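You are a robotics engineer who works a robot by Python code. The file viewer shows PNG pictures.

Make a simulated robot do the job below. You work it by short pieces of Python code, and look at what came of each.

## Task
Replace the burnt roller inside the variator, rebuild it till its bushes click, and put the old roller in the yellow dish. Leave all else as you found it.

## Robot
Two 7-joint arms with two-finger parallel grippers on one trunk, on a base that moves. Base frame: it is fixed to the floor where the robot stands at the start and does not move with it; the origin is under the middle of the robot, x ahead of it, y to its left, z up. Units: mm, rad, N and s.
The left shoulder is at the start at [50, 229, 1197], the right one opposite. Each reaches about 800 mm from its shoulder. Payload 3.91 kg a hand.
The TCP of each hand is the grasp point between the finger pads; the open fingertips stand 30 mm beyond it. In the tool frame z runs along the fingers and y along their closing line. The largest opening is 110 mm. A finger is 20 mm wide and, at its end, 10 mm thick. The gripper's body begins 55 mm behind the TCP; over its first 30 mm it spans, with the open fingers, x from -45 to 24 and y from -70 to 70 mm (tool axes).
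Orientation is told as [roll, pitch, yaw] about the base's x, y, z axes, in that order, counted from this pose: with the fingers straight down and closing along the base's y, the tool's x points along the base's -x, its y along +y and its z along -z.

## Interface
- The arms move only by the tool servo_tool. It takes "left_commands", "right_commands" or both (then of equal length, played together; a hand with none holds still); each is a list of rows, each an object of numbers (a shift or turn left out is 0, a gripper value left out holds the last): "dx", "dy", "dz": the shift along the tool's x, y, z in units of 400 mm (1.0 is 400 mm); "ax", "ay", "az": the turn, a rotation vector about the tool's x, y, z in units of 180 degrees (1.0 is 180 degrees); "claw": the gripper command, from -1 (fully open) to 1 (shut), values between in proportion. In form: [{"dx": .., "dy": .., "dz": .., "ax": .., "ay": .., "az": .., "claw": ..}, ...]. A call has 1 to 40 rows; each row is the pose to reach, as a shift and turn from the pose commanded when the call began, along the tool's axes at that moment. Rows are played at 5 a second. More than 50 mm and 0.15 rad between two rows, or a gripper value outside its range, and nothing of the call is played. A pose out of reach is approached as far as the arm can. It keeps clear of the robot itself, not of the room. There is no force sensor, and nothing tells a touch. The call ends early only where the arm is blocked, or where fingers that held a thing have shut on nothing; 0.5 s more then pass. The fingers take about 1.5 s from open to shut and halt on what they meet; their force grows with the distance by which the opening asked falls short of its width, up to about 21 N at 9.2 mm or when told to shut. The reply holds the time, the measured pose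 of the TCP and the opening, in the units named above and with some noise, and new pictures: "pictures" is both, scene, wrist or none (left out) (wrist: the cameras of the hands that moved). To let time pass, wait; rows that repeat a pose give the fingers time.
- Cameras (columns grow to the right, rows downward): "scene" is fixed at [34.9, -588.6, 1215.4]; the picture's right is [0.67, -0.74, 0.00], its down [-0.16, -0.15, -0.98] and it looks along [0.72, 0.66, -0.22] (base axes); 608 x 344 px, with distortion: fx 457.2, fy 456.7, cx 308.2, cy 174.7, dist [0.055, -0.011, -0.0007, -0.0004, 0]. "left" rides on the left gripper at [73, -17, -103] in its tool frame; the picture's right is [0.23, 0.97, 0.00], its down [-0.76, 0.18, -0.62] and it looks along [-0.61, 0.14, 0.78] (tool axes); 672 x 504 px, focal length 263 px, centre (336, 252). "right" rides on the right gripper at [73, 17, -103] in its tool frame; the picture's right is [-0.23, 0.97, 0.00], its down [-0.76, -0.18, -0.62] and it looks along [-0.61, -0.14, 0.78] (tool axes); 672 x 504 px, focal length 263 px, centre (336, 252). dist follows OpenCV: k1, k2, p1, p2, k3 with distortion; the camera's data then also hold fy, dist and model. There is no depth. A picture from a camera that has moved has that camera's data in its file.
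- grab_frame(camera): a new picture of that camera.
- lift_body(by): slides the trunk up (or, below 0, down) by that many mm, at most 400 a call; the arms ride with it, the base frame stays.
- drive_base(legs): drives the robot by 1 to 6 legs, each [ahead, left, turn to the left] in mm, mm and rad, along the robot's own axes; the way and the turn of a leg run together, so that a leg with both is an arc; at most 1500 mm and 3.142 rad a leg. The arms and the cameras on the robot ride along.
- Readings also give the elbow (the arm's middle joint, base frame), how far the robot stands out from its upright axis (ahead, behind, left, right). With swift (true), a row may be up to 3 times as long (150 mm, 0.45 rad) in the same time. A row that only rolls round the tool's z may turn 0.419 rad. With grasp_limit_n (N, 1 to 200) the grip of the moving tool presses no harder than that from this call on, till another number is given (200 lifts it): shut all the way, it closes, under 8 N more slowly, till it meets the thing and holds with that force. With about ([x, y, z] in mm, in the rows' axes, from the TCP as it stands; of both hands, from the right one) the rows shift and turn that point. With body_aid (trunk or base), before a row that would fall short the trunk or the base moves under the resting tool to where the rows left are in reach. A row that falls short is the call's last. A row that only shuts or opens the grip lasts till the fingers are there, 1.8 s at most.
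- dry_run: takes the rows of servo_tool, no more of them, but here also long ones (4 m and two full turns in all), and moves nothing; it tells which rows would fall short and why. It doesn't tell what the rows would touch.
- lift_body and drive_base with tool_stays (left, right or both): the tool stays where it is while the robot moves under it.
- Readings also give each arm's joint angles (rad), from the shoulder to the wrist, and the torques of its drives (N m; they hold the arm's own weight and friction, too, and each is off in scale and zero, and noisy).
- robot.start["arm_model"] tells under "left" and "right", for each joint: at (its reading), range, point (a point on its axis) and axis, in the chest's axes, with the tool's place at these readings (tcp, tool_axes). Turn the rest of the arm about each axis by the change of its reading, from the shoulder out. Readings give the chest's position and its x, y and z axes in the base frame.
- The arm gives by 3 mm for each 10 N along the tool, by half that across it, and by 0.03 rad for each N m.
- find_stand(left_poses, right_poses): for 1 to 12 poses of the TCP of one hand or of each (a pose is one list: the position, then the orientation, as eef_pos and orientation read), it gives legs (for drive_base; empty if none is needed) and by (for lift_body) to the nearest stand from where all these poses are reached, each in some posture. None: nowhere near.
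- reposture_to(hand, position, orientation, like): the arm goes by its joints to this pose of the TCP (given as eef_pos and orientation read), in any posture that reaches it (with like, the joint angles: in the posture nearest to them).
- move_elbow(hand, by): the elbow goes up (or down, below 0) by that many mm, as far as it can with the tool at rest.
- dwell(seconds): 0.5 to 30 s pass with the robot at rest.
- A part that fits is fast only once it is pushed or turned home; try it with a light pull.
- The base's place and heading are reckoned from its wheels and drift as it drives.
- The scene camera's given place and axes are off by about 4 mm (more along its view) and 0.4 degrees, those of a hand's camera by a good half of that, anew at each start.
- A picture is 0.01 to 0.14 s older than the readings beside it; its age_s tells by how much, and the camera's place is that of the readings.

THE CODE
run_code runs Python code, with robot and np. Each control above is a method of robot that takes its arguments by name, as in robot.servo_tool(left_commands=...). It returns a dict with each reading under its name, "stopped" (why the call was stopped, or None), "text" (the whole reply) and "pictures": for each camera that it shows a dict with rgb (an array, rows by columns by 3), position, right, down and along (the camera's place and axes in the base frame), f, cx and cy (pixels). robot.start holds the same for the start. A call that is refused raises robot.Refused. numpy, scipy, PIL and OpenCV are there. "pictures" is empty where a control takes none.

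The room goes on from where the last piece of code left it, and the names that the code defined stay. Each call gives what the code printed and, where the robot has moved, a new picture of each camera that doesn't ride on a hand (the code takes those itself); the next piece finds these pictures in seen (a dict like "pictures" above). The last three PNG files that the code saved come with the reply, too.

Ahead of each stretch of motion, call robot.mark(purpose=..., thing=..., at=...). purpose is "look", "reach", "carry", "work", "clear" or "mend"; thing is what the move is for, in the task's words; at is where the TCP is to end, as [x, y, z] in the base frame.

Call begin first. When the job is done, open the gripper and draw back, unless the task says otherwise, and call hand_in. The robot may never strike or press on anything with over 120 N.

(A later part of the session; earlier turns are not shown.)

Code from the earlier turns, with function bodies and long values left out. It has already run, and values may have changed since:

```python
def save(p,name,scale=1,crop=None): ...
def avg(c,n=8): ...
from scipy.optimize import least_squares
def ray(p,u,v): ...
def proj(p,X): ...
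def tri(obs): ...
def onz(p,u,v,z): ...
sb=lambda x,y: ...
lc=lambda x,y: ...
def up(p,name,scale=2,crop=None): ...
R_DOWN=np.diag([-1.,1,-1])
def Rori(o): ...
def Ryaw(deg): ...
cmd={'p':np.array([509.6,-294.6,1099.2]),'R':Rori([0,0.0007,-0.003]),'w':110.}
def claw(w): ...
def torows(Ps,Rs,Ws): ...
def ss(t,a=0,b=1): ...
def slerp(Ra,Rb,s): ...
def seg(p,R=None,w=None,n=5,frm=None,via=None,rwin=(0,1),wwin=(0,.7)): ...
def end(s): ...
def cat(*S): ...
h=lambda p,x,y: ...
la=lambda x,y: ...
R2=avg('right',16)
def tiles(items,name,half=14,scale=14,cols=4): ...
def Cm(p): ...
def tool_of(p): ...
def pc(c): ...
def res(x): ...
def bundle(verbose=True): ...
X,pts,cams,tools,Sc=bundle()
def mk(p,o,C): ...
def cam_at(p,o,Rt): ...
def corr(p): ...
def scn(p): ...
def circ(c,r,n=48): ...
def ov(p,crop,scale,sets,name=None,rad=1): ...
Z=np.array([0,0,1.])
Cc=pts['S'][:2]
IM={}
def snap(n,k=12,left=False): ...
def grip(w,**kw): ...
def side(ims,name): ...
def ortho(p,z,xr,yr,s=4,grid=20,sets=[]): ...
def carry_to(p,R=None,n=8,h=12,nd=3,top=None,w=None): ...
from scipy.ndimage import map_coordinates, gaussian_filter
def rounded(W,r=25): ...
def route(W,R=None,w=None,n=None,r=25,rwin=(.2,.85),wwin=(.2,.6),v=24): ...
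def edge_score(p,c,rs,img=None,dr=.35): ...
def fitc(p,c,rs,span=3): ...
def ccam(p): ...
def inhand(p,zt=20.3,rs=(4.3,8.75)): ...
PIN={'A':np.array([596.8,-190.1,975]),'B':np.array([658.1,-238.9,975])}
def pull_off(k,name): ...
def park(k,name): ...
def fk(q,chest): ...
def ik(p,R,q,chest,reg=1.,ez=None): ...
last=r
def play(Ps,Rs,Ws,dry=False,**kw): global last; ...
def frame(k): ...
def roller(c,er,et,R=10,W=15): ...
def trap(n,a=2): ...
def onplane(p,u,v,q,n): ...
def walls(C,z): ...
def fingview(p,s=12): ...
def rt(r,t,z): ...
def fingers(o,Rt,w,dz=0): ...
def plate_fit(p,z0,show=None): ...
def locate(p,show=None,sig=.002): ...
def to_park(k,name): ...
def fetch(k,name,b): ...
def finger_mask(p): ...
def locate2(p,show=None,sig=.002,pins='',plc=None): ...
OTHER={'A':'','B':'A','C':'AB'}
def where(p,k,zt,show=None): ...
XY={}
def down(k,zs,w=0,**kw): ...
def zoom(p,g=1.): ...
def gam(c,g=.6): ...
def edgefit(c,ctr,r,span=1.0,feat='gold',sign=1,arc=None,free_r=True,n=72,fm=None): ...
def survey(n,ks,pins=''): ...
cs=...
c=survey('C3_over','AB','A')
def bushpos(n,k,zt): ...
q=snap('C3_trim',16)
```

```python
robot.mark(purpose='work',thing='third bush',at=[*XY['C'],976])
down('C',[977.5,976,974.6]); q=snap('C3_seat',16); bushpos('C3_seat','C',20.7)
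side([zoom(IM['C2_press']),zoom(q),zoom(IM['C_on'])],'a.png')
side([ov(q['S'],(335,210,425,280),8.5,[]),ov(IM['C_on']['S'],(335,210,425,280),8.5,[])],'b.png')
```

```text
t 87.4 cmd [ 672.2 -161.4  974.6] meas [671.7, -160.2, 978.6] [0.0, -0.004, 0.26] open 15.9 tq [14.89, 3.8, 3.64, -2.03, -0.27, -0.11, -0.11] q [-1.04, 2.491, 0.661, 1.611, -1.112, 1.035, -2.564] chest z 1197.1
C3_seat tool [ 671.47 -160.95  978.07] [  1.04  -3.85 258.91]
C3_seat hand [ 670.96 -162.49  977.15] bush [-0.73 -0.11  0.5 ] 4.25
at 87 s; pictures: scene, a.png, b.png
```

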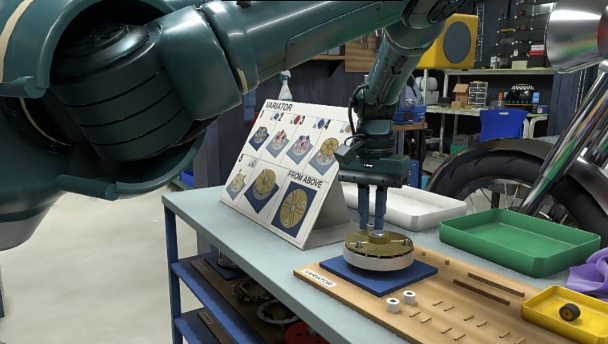

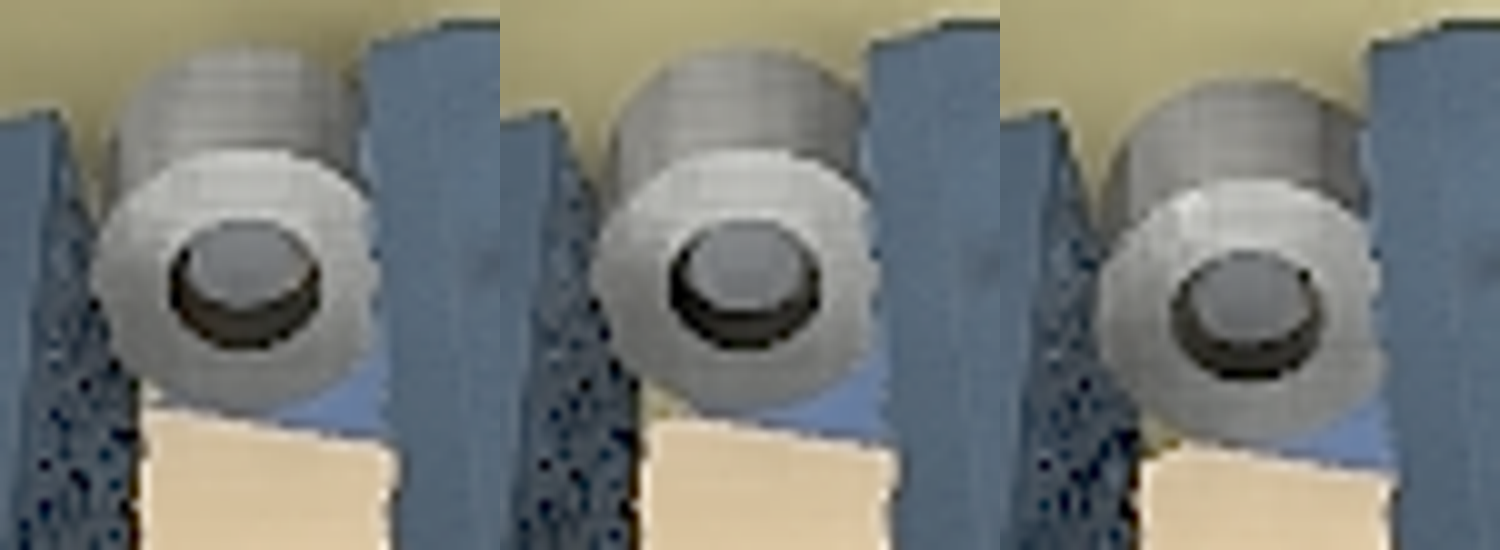

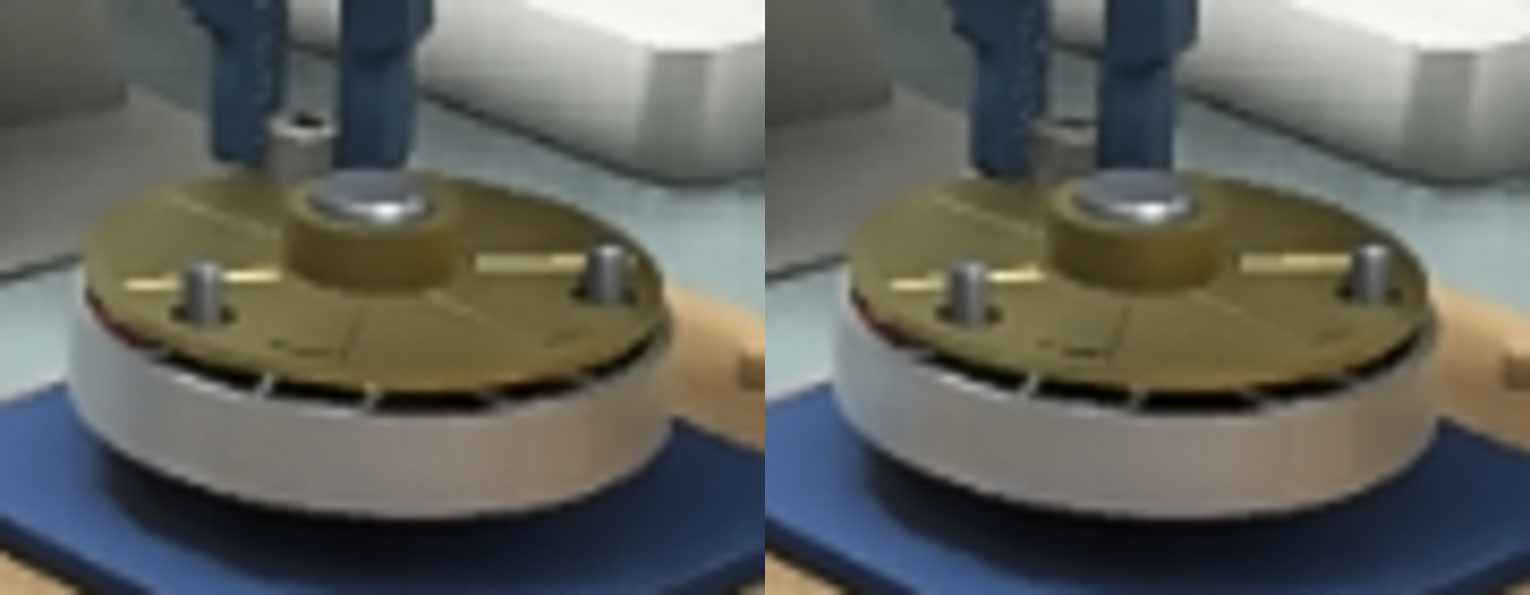

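```python
down('C',[972,970.2,970.2]); q=snap('C3_press',16); bushpos('C3_press','C',21.2)
down('C',[973.5,976.3,977.6]); q2=snap('C3_pull',16); bushpos('C3_pull','C',21.2)
side([zoom(q),zoom(q2),zoom(IM['C_on'])],'a.png')
side([ov(q['S'],(335,210,425,280),8.5,[]),ov(q2['S'],(335,210,425,280),8.5,[])],'b.png')
```

```text
t 88.0 cmd [ 672.2 -161.4  970.2] meas [671.7, -160.2, 978.6] [0.0, -0.005, 0.26] open 15.9 tq [9.23, 4.02, 1.22, -1.4, -0.53, -0.53, -0.07] q [-1.042, 2.492, 0.661, 1.607, -1.112, 1.033, -2.566] chest z 1197.9
C3_press tool [ 671.5  -160.95  978.06] [  1.03  -5.13 258.39]
C3_press hand [ 670.94 -162.46  977.12] bush [-0.42 -0.08 -0.03] 4.26
t 88.7 cmd [ 672.2 -161.4  977.6] meas [671.8, -160.2, 978.6] [0.002, -0.004, 0.26] open 15.9 tq [18.52, 2.25, 4.09, -2.15, -0.47, 0.09, -0.1] q [-1.038, 2.491, 0.661, 1.611, -1.11, 1.035, -2.566] chest z 1197.8
C3_pull tool [ 671.63 -160.95  978.07] [  2.29  -2.81 258.89]
C3_pull hand [ 671.04 -162.49  977.09] bush [-0.35 -0.08 -0.06] 4.26
at 89 s; pictures: scene, a.png, b.png
```

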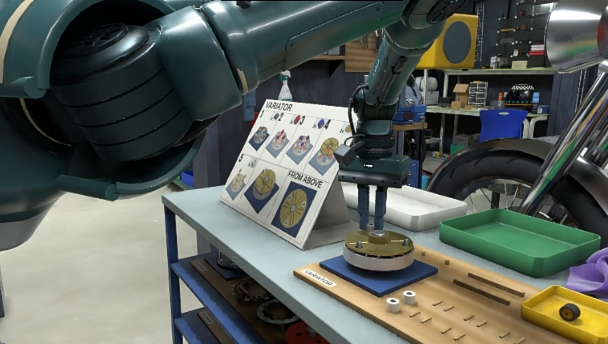

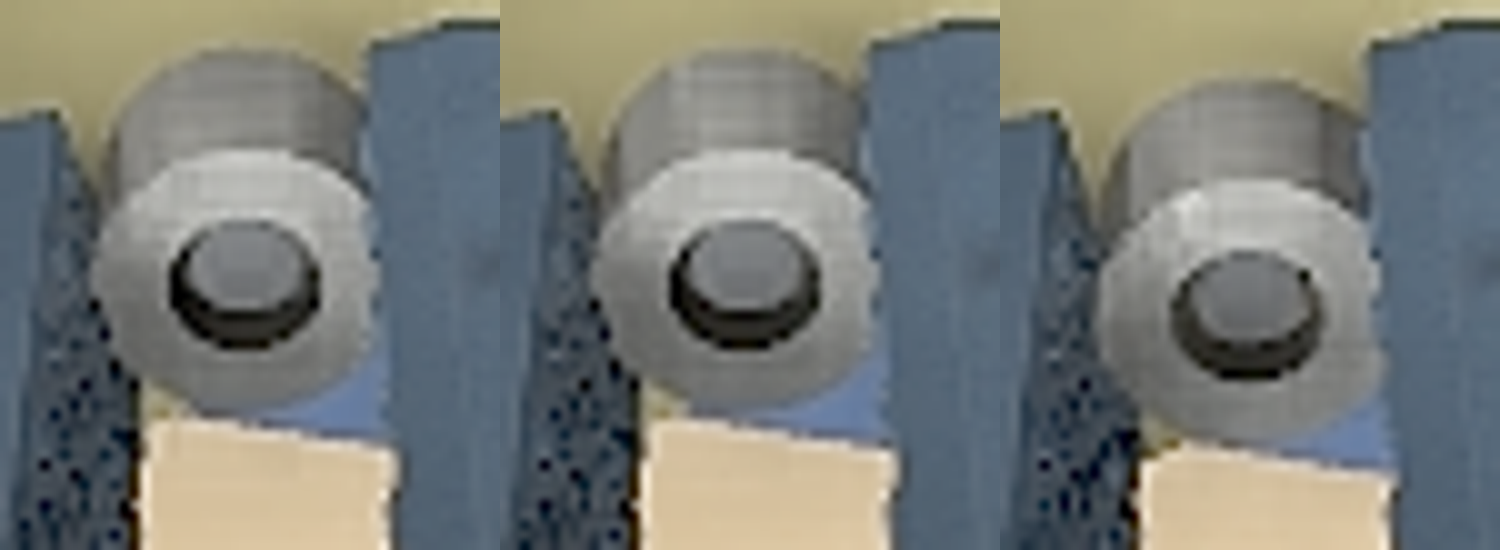

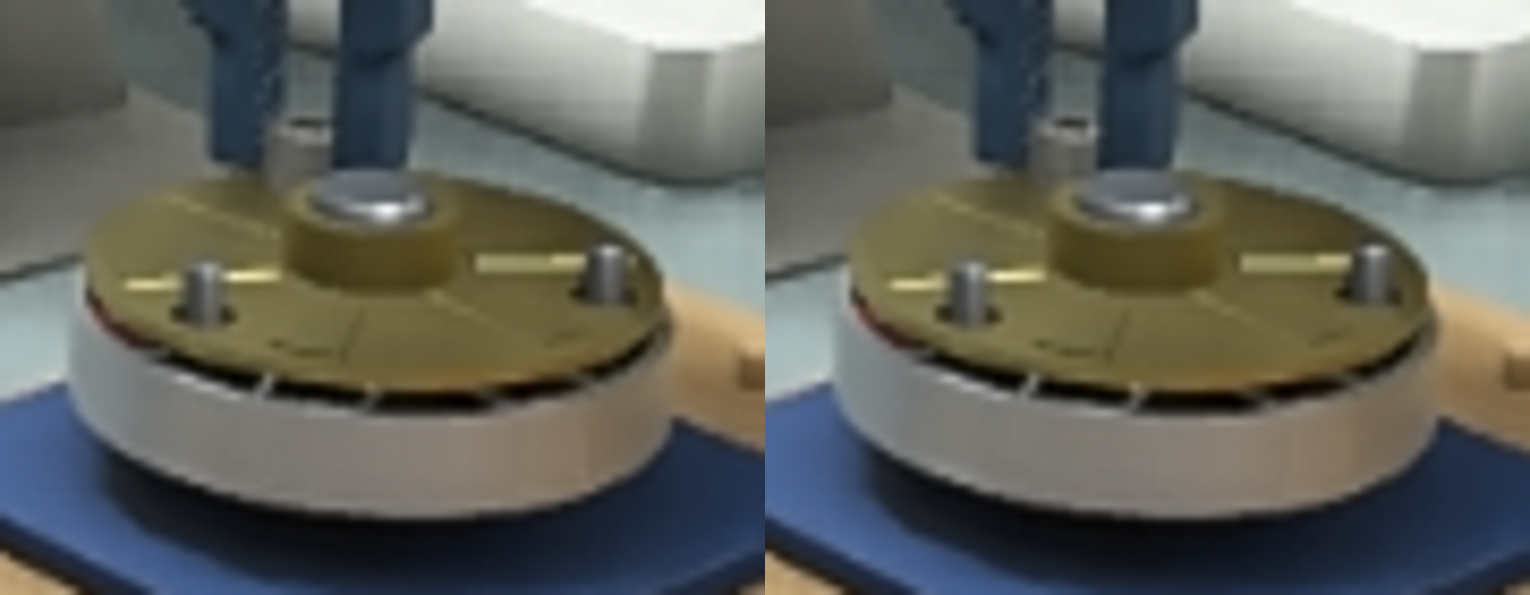

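```python
robot.mark(purpose='clear',thing='third bush',at=[*XY['C'],1005])
down('C',[976.6]*2,w=28); q=snap('C3_rel',16); print(last['right_opening'])
p=IM['C3_rel']; c=cam_at(p,*locate2(p,pins='A',sig=.001)[:2]); print('C',edgefit(c,pts['C'],4.3,.9,'lum',1)[0]-pts['C'])
survey('C3_rel','AB','A')
assert last['right_opening']>24
b=to_park('B','second bush')
q=fetch('B','second bush',b-[.8,0,0])
for n in ['C2_got','B2_got']: print(n,locate(IM[n])[0])
d=where(q,'B',21.2,'c.png')
```

```text
t 89.9 cmd [ 672.2 -161.4  976.6] meas [672.0, -160.2, 978.6] [-0.002, 0.005, 0.258] open 27.7 tq [17.41, 4.12, 4.84, -1.64, 0.07, 0.07, -0.06] q [-1.042, 2.496, 0.661, 1.604, -1.105, 1.044, -2.567] chest z 1198.0
C3_rel tool [ 671.11 -160.06  977.84] [ -0.7    5.06 258.97]
27.7
C [-0.35 -0.09  0.  ]
C3_rel A pin [0.14 0.07] 3.04 72 hole [0.01 0.23] 6.41 69 diff [-0.13  0.16]
C3_rel B pin [-0.3   0.53] 3.01 70 hole [-0.78  0.4 ] 6.1 56 diff [-0.48 -0.13]
C3_rel shaft [-0.08  0.05] 10.5 bore [-0.17 -0.24] 12.36 diff [-0.09 -0.29]
t 92.5 cmd [ 581. -292.  946.] meas [579.8, -290.9, 946.5] [0.001, 0.003, -0.174] open 27.7 tq [10.78, 9.29, 5.31, -0.79, -0.05, 0.01, -0.04] q [-0.731, 2.044, 0.311, 1.974, -1.401, 1.012, -2.169] chest z 1198.2
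B2_hov tool [ 580.8  -291.93  945.78] [  -0.45    1.8  -174.84]
[ 582.4 -292.3  904.7]
t 93.5 cmd [ 581.6 -292.3  926.4] meas [581.5, -292.2, 927.7] [0.001, 0.003, -0.174] open 27.7 tq [10.78, 8.43, 4.98, -0.61, 0.07, 0.01, -0.1] q [-0.796, 2.059, 0.316, 1.955, -1.421, 0.958, -2.162] chest z 1198.2
t 94.2 cmd [ 581.6 -292.3  926.4] meas [581.4, -292.2, 927.6] [0.001, 0.003, -0.174] open 16.1 tq [11.69, 7.86, 4.92, -0.53, 0.06, 0.07, -0.06] q [-0.798, 2.058, 0.314, 1.955, -1.421, 0.958, -2.162] chest z 1198.2
B2_got tool [ 581.35 -291.81  927.73] [  -0.23    1.01 -176.08]
t 96.4 cmd [ 658.1 -238.9  992. ] meas [658.4, -235.8, 994.3] [-0.001, 0.002, -0.61] open 16.1 tq [15.99, 5.63, 4.64, -1.69, 0.0, 0.03, -0.1] q [-0.869, 2.335, 0.49, 1.688, -1.1, 1.045, -1.843] chest z 1198.2
B2_over tool [ 657.5  -238.23  992.53] [  -2.48    4.3  -610.53]
C2_got [ 616.63 -300.86  926.96]
B2_got [ 580.39 -293.66  927.32]
hand [ 656.74 -239.91  991.16] [  -0.82   -1.55 -612.79] n 98 0.15 inhand [ -1.5   0.2 -21.2] bush-seat [-1.32  0.56 14.01]
at 96 s; pictures: scene, a.png, c.png
```

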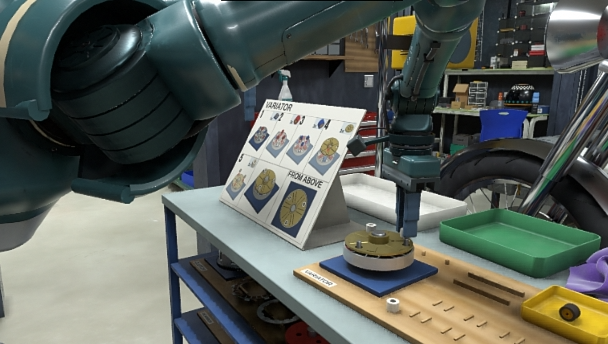

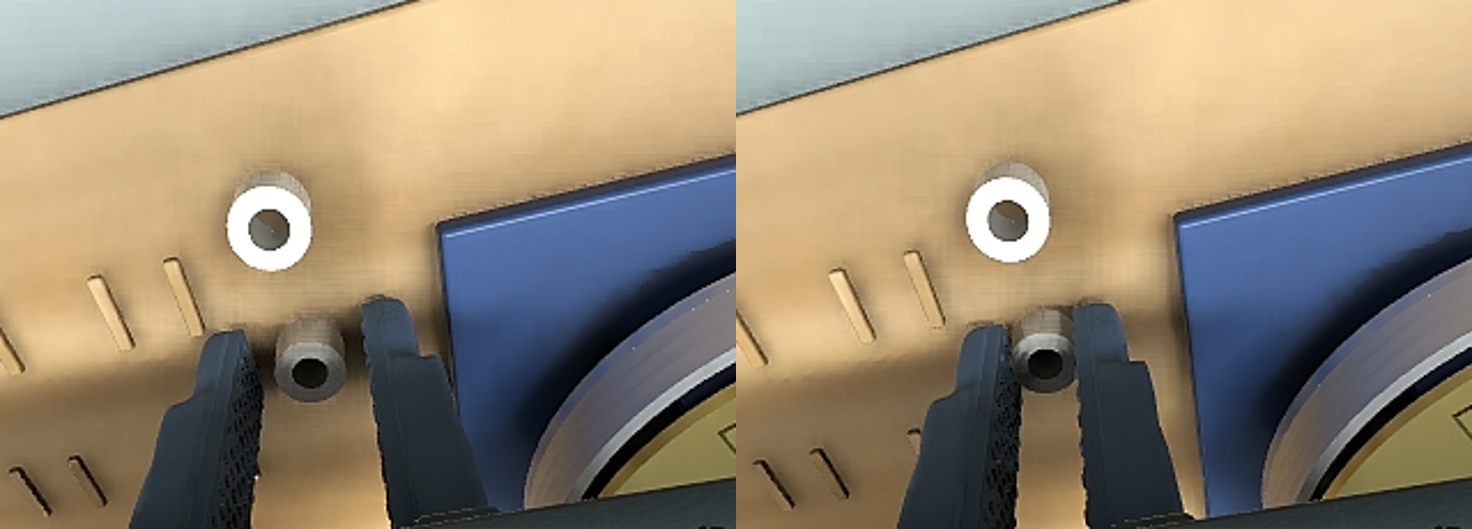

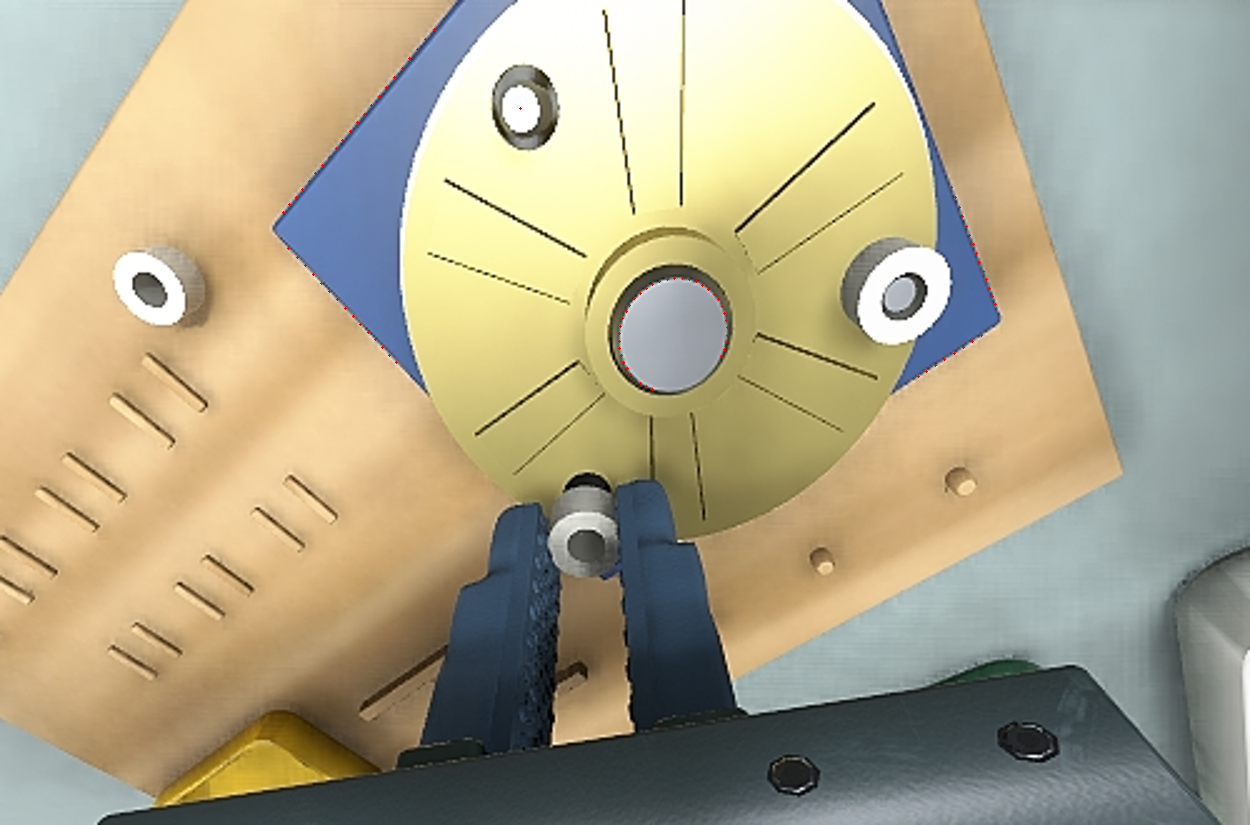

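```python
def holepos(n,k,ang):
    p=IM[n]; c=cam_at(p,*locate2(p,pins=OTHER[k],sig=.001)[:2])
    hl=edgefit(c,pts[k]-12*Z+[-.3,.1,0],6.1,1.,arc=(ang,70),free_r=False); print(n,'hole',hl[0][:2]-pts[k][:2],hl[2]); return hl[0][:2]-pts[k][:2]
def seated(n,k):
    p=IM[n]; c=cam_at(p,*locate2(p,pins=OTHER[k],sig=.001)[:2]); e=edgefit(c,pts[k],4.3,1.1,'lum',1)[0][:2]-pts[k][:2]; print(n,'seated',e); return e
def bushpos(n,k,zt):
    p=IM[n]; o,Rt,_,_=locate2(p,pins=OTHER[k],sig=.001); c=cam_at(p,o,Rt)
    bo=edgefit(c,o+Rt@R_DOWN@inhand(p,zt),4.3,.9,'lum',1); print(n,'hand',o,'bush',bo[0]-pts[k],round(bo[1],2)); return bo[0]-pts[k]
nomB=np.mean([seated(n,'B') for n in ('B_hov','B_pre','B_on')],0)
hB=holepos('B2_over','B',135)-holepos('B_up','B',135); print('hole shift',hB)
d=bushpos('B2_over','B',21.4)
aimB=nomB+.6*(hB+np.array([-.4,-.15]))/2
XY['B']=cmd['p'][:2]+aimB-d[:2]+[.2,-.15]; print(aimB,XY['B']-cmd['p'][:2])
assert np.linalg.norm(XY['B']-cmd['p'][:2])<2.5
down('B',[991.6,990,986.5,982.8,981]); q=snap('B2_start',16); d=bushpos('B2_start','B',21.4); print(d[:2]-aimB)
side([zoom(IM['B2_over']),zoom(q),zoom(IM['B_on'])],'a.png')
ov(q['S'],(335,210,425,280),12,[],'b.png')
```

```text
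B_hov seated [-0.19  0.35]
B_pre seated [-0.18  0.28]
B_on seated [-0.27  0.27]
B2_over hole [-0.73  0.26] 29
B_up hole [-0.25  0.35] 29
hole shift [-0.48 -0.09]
B2_over hand [ 656.81 -239.95  991.07] bush [-1.44  0.69 13.72] 4.25
[-0.48  0.23] [ 1.17 -0.61]
t 97.8 cmd [ 659.27 -239.51  981.  ] meas [658.5, -238.4, 981.9] [-0.001, 0.002, -0.61] open 16.1 tq [15.25, 6.06, 4.52, -1.48, -0.08, 0.03, -0.02] q [-0.895, 2.339, 0.487, 1.681, -1.107, 1.023, -1.843] chest z 1198.2
B2_start tool [ 658.73 -239.52  982.89] [  -4.52    2.57 -608.71]
B2_start hand [ 657.86 -240.7   981.02] bush [-0.4  -0.09  3.67] 4.25
[ 0.08 -0.32]
at 98 s; pictures: scene, a.png, b.png
```

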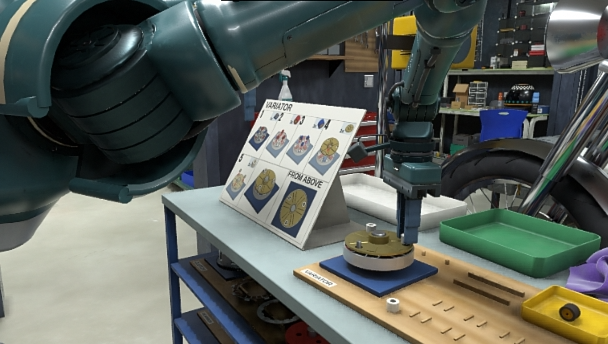

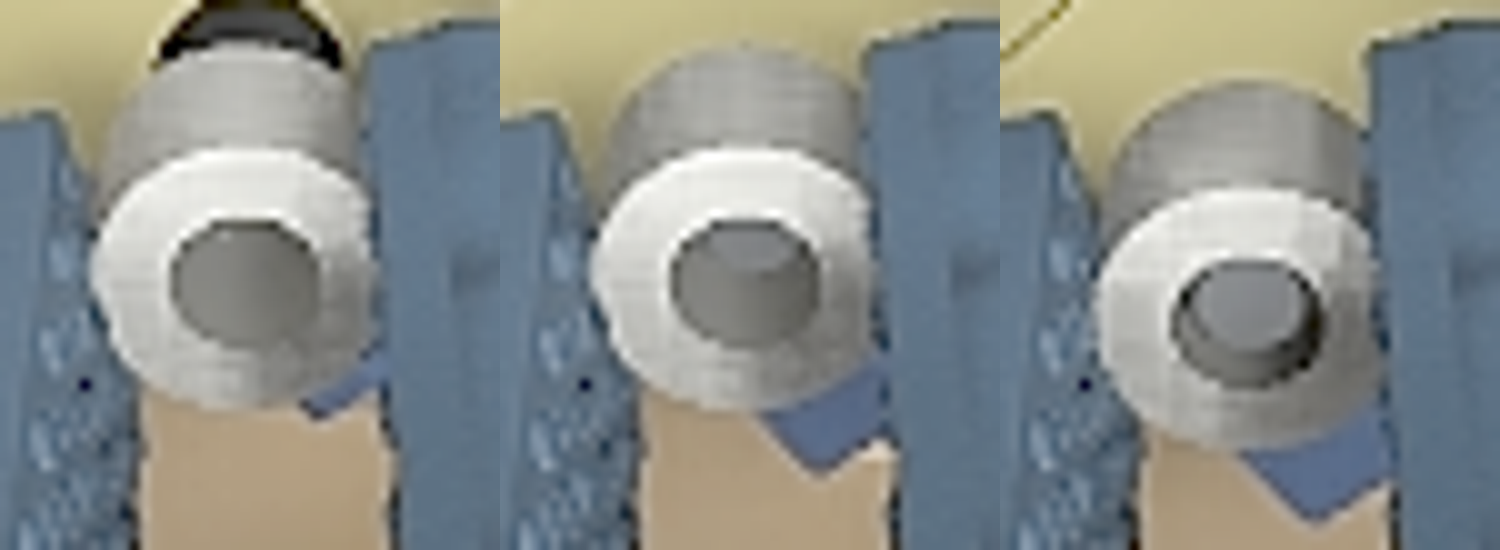

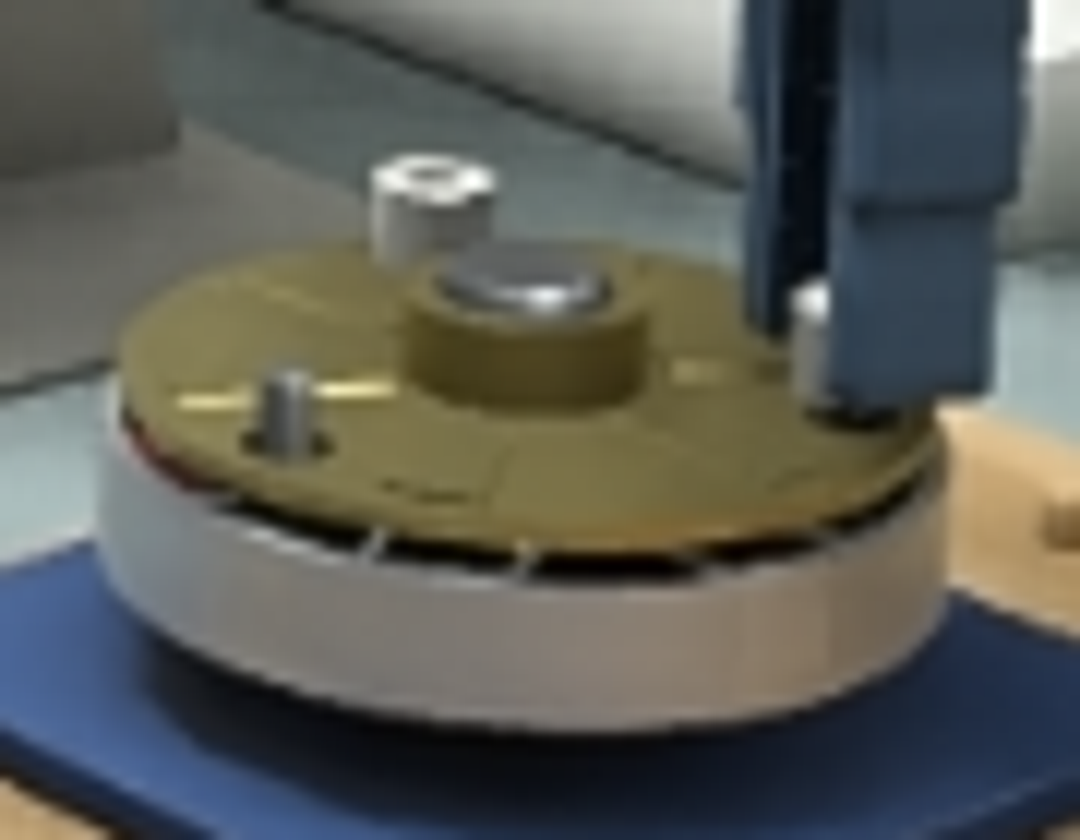

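```python
XY['B']=XY['B']+[-.15,.4]
robot.mark(purpose='work',thing='second bush',at=[*XY['B'],977])
down('B',[980,978,975.8]); q=snap('B2_seat',16); d=bushpos('B2_seat','B',21.4); seated('B2_seat','B'); print(nomB)
side([zoom(IM['B2_start']),zoom(q),zoom(IM['B_on'])],'a.png')
side([ov(q['S'],(335,210,425,280),8.5,[]),ov(IM['B_on']['S'],(335,210,425,280),8.5,[])],'b.png')
```

```text
t 98.9 cmd [ 659.12 -239.11  975.8 ] meas [658.4, -237.4, 979.5] [-0.001, 0.001, -0.61] open 16.1 tq [14.23, 5.79, 4.02, -1.46, -0.09, 0.09, -0.05] q [-0.904, 2.34, 0.485, 1.679, -1.11, 1.012, -1.841] chest z 1198.3
B2_seat tool [ 659.29 -237.75  977.47] [  -1.56    2.18 -607.91]
B2_seat hand [ 658.05 -240.27  977.39] bush [-0.21  0.37  0.04] 4.25
B2_seat seated [-0.2   0.35]
[-0.21  0.3 ]
at 99 s; pictures: scene, a.png, b.png
```

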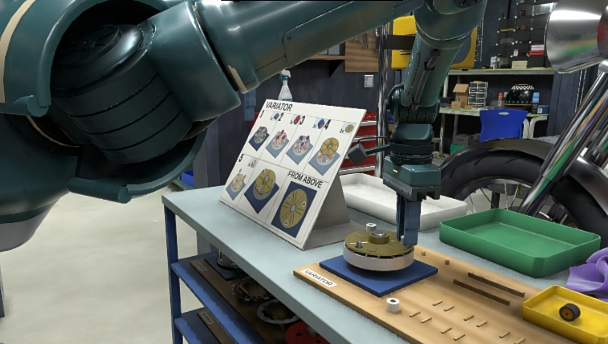

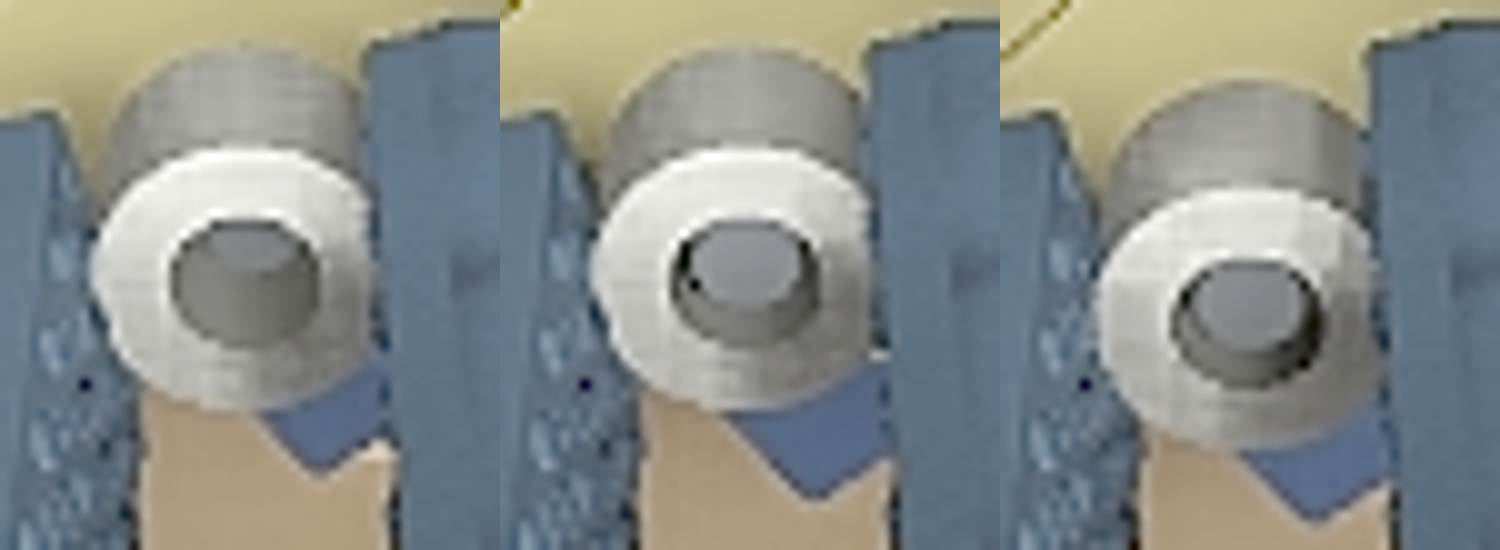

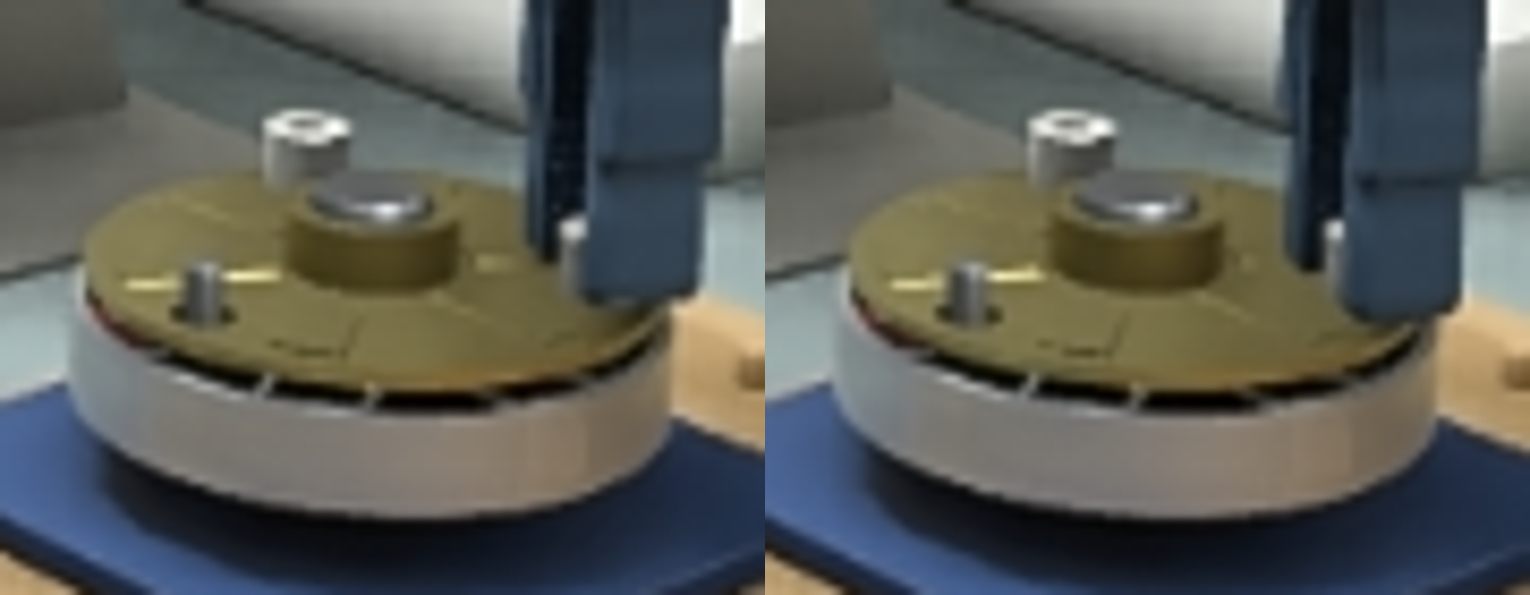

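```python
down('B',[973,971.2,971.2,974.5,977.3,978.6]); q2=snap('B2_pull',16); d=bushpos('B2_pull','B',21.4)
side([zoom(q),zoom(q2),zoom(IM['B_on'])],'a.png')
```

```text
t 100.3 cmd [ 659.12 -239.11  978.6 ] meas [658.3, -237.5, 979.5] [0.001, 0.001, -0.608] open 16.1 tq [17.51, 5.01, 4.19, -1.4, 0.04, 0.67, -0.07] q [-0.899, 2.339, 0.483, 1.682, -1.11, 1.011, -1.841] chest z 1198.1
B2_pull tool [ 659.22 -237.84  977.42] [   0.61    2.31 -607.6 ]
B2_pull hand [ 658.01 -240.34  977.38] bush [-0.19  0.33  0.03] 4.26
at 100 s; pictures: scene, a.png
```

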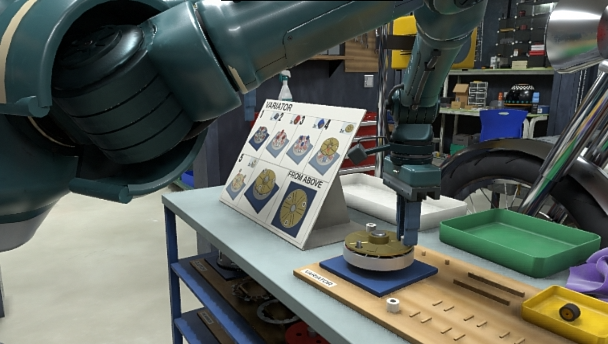

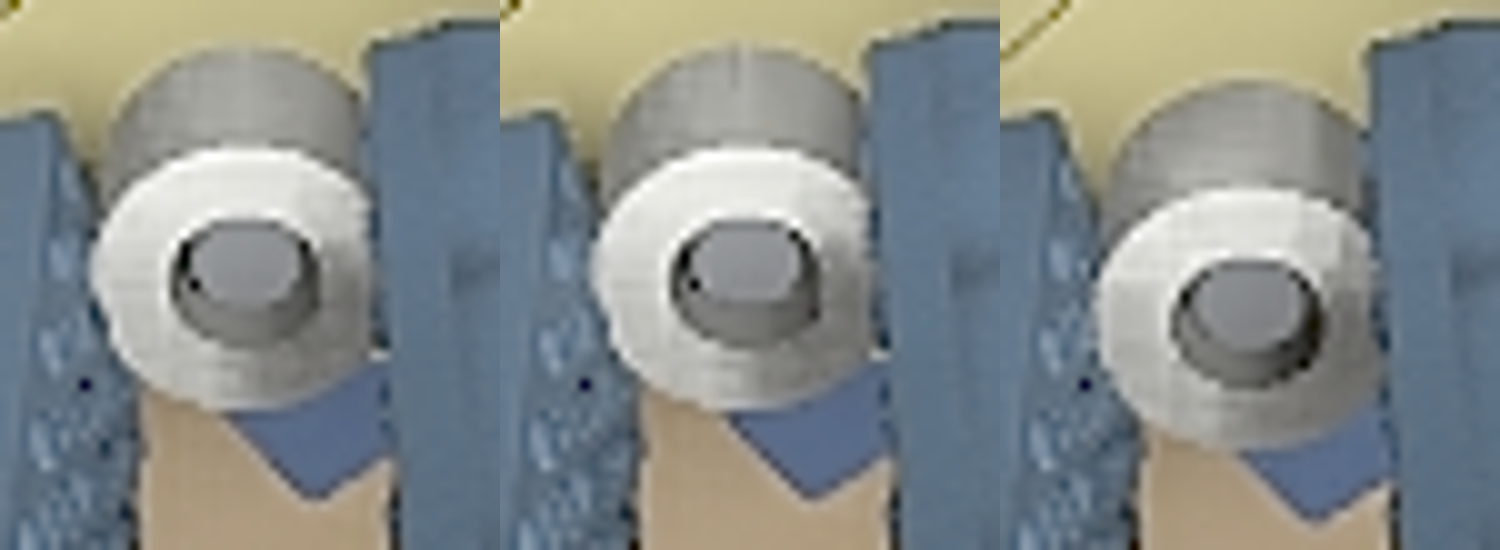

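```python
robot.mark(purpose='clear',thing='second bush',at=[*XY['B'],1005])
down('B',[977.5]*2,w=28); q=snap('B2_rel',16); seated('B2_rel','B'); survey('B2_rel','A','A')
assert last['right_opening']>24
b=to_park('A','first bush')
PIN['A']=np.array([598.6,-188.8,975])
q=fetch('A','first bush',b-[.8,0,0])
for n in ['C2_got','B2_got','A2_got']: print(n,locate(IM[n])[0])
d=where(q,'A',21.3,'c.png')
IM['A_pre']['rd']=dict(IM['A_on']['rd'],right_opening=28); IM['A_hov']=dict(R2,rd=dict(right_opening=34))
[seated(n,'A') for n in ('A_hov','A_pre','A_on')]
hA=holepos('A2_over','A',160)-holepos('A_up','A',160); print('hole shift',hA)
d=bushpos('A2_over','A',21.3)
```

```text
t 101.0 cmd [ 659.12 -239.11  977.5 ] meas [658.9, -238.1, 980.4] [0.002, 0.004, -0.609] open 27.9 tq [14.78, 6.57, 4.94, -1.88, 0.13, 0.12, -0.08] q [-0.899, 2.339, 0.485, 1.682, -1.108, 1.012, -1.843] chest z 1198.3
B2_rel tool [ 659.4  -238.14  978.61] [   1.32    2.33 -608.75]
B2_rel seated [-0.19  0.31]
B2_rel A pin [ 0.13 -0.04] 3.1 72 hole [0.58 0.13] 6.07 49 diff [0.46 0.17]
B2_rel shaft [-0.12  0.02] 10.49 bore [-0.32 -0.19] 12.32 diff [-0.2 -0.2]
t 103.3 cmd [ 545. -286.  946.] meas [544.3, -284.1, 947.1] [0.002, -0.003, -0.174] open 27.9 tq [9.15, 10.15, 5.32, -0.43, 0.06, 0.01, -0.03] q [-0.621, 1.967, 0.23, 2.117, -1.503, 1.044, -2.068] chest z 1197.2
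A2_hov tool [ 545.6  -284.98  947.13] [   0.48   -1.84 -174.62]
[ 546.6 -286.6  904.7]
t 104.3 cmd [ 545.8 -286.6  926.4] meas [545.2, -284.9, 927.8] [0.002, -0.003, -0.174] open 27.9 tq [10.26, 8.35, 4.38, -0.04, -0.05, 0.04, -0.05] q [-0.702, 1.986, 0.239, 2.103, -1.536, 0.983, -2.049] chest z 1197.2
t 104.8 cmd [ 545.8 -286.6  926.4] meas [545.1, -285.0, 927.7] [0.002, -0.003, -0.174] open 16.1 tq [10.03, 9.69, 4.77, -0.2, 0.06, 0.08, -0.06] q [-0.702, 1.986, 0.239, 2.103, -1.536, 0.983, -2.049] chest z 1197.2
A2_got tool [ 545.45 -284.03  926.37] [   0.94   -2.59 -175.81]
t 107.0 cmd [ 598.6 -188.8  992. ] meas [598.0, -187.7, 994.5] [0.004, -0.002, -0.174] open 16.0 tq [14.6, 4.88, 4.42, -1.12, -0.06, 0.05, -0.05] q [-0.819, 2.347, 0.527, 1.95, -1.208, 1.004, -1.99] chest z 1197.2
A2_over tool [ 600.07 -186.44  992.26] [   0.8    -1.01 -176.15]
C2_got [ 616.63 -300.86  926.96]
B2_got [ 580.39 -293.66  927.32]
A2_got [ 544.18 -286.75  926.5 ]
hand [ 598.56 -188.42  992.08] [  -4.23   -2.33 -179.79] n 120 0.33 inhand [  0.8   0.2 -21.3] bush-seat [ 2.38  0.66 14.83]
A_hov seated [0.15 0.4 ]
A_pre seated [0.15 0.28]
A_on seated [0.18 0.35]
A2_over hole [-0.11  0.41] 29
A_up hole [0.02 0.43] 29
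hole shift [-0.12 -0.02]
A2_over hand [ 598.59 -188.9   992.12] bush [ 2.54  1.04 14.87] 4.2
at 107 s; pictures: scene, a.png, c.png
```

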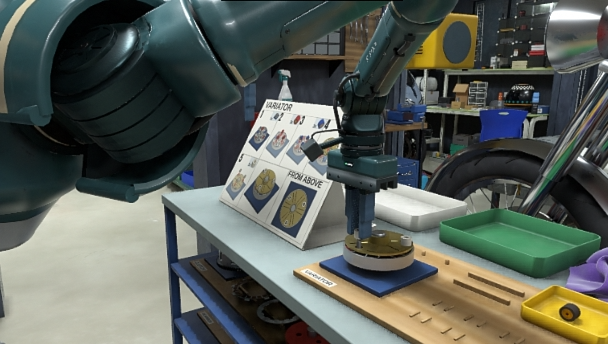

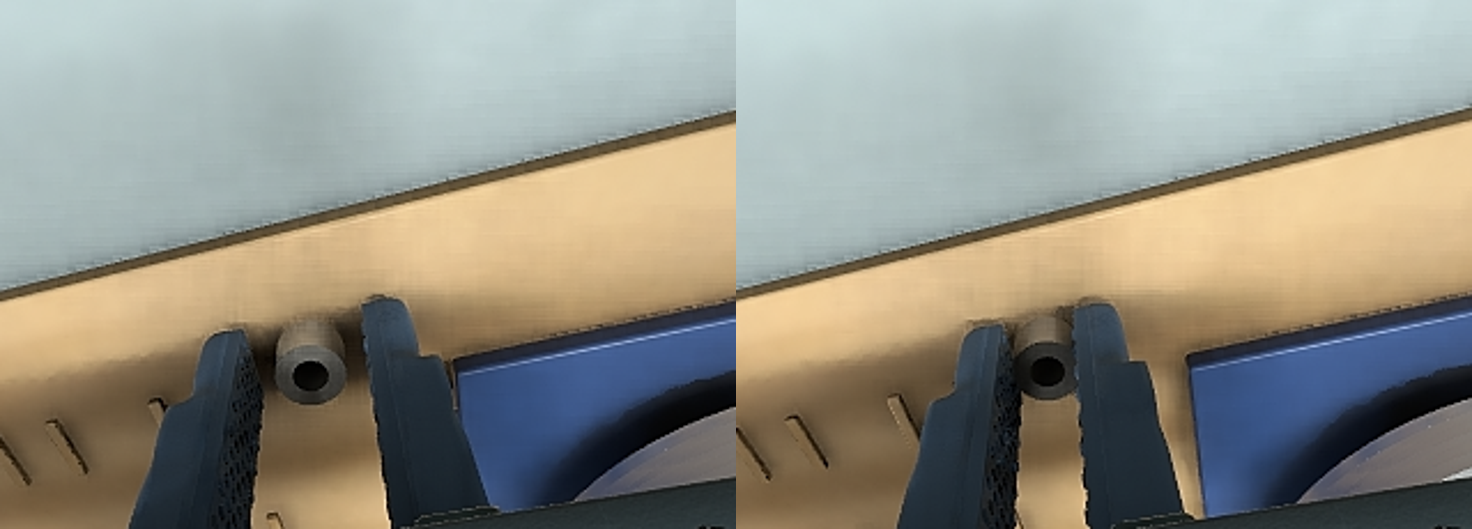

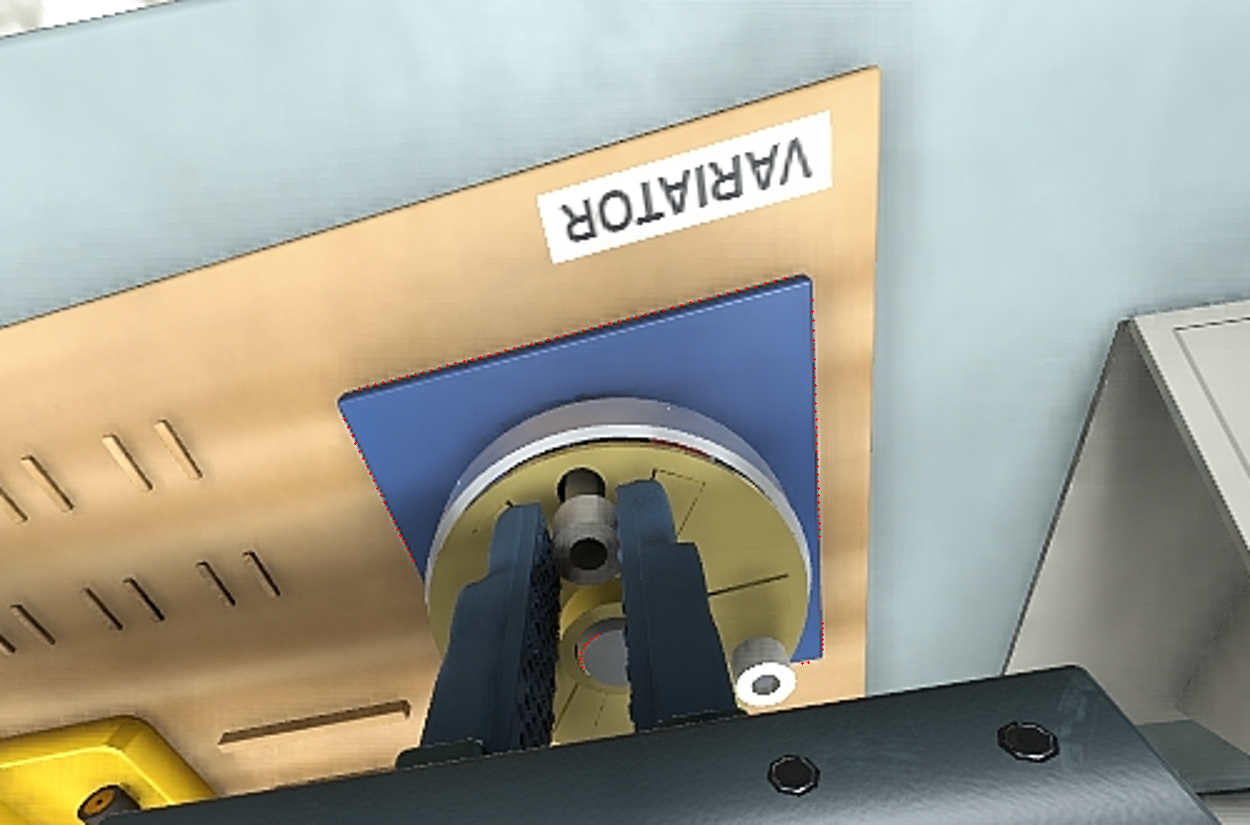

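```python
aimA=np.array([.08,.35]); d=bushpos('A2_over','A',20.8)
XY['A']=cmd['p'][:2]+aimA-d[:2]+[.1,-.15]
down('A',[991.5,990.3,987,982.5,980.3]); q=snap('A2_start',16); d=bushpos('A2_start','A',20.8); print(d[:2]-aimA)
side([zoom(IM['A2_over']),zoom(q),zoom(IM['A_on'])],'a.png')
ov(q['S'],(335,210,425,280),12,[],'b.png')
```

```text
A2_over hand [ 598.59 -188.9   992.12] bush [ 2.25  1.16 15.37] 4.19
t 108.2 cmd [ 596.53 -189.76  980.3 ] meas [595.7, -188.5, 981.9] [0.003, -0.006, -0.174] open 16.0 tq [12.61, 4.91, 3.41, -0.87, -0.01, 0.31, -0.03] q [-0.836, 2.344, 0.513, 1.962, -1.234, 0.974, -1.974] chest z 1197.2
A2_start tool [ 596.7  -187.78  981.41] [   3.21   -3.52 -175.35]
A2_start hand [ 595.9  -190.2   981.39] bush [-0.41 -0.12  4.64] 4.19
[-0.49 -0.47]
at 108 s; pictures: scene, a.png, b.png
```

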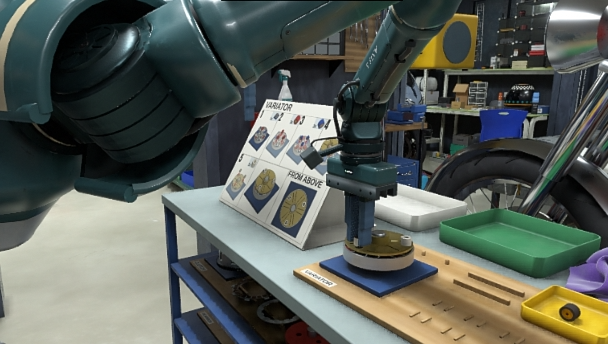

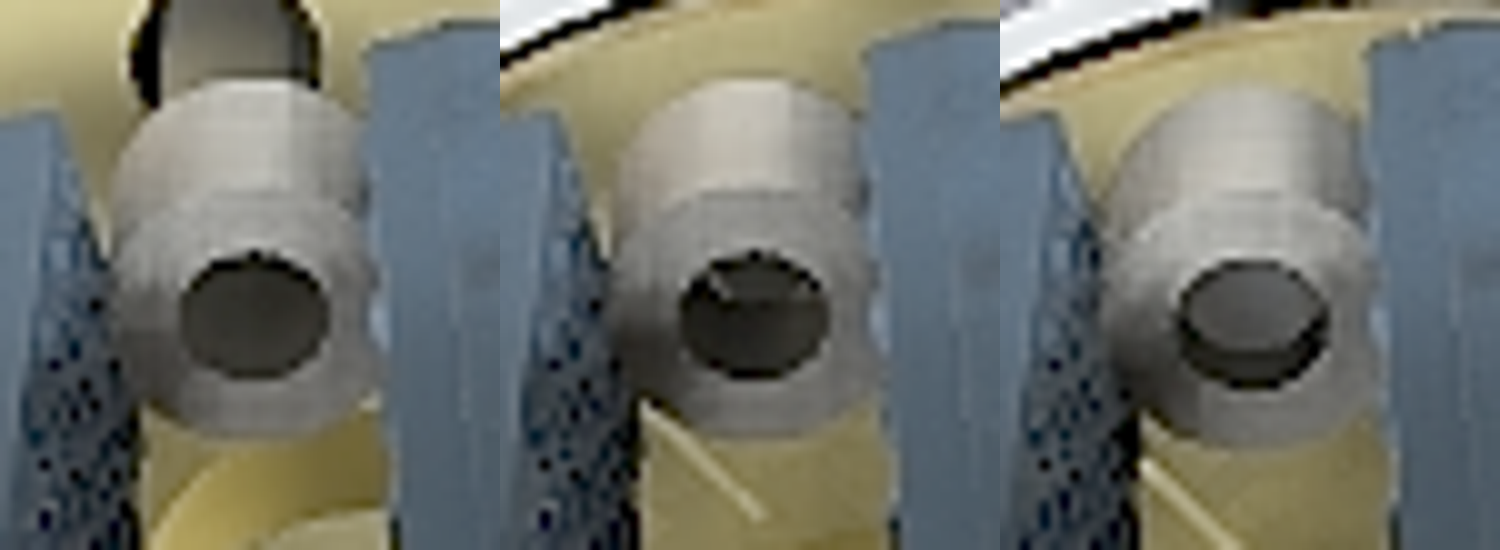

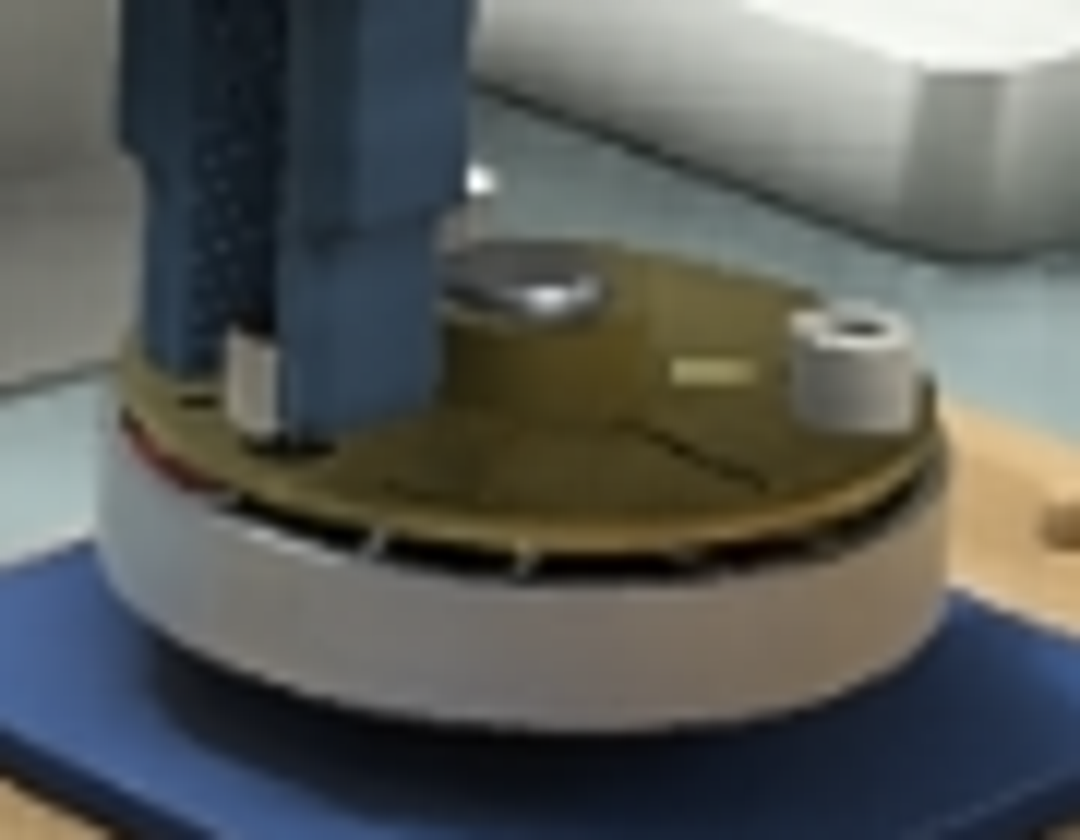

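```python
XY['A']=XY['A']+[.9,.6]
robot.mark(purpose='work',thing='first bush',at=[*XY['A'],976.5])
down('A',[979.4]); q=snap('A2_trim',16); d=bushpos('A2_trim','A',20.8); print(d[:2]-aimA)
```

```text
t 108.6 cmd [ 597.43 -189.16  979.4 ] meas [596.5, -187.4, 980.6] [-0.001, -0.002, -0.174] open 16.0 tq [13.81, 5.83, 4.97, -1.34, 0.08, 0.04, -0.04] q [-0.845, 2.351, 0.515, 1.955, -1.232, 0.972, -1.974] chest z 1197.1
A2_trim tool [ 597.98 -188.    980.01] [  -1.05   -1.24 -175.65]
A2_trim hand [ 596.48 -190.07  978.95] bush [ 0.12 -0.04  2.2 ] 4.19
[ 0.04 -0.39]
at 109 s; pictures: scene
```

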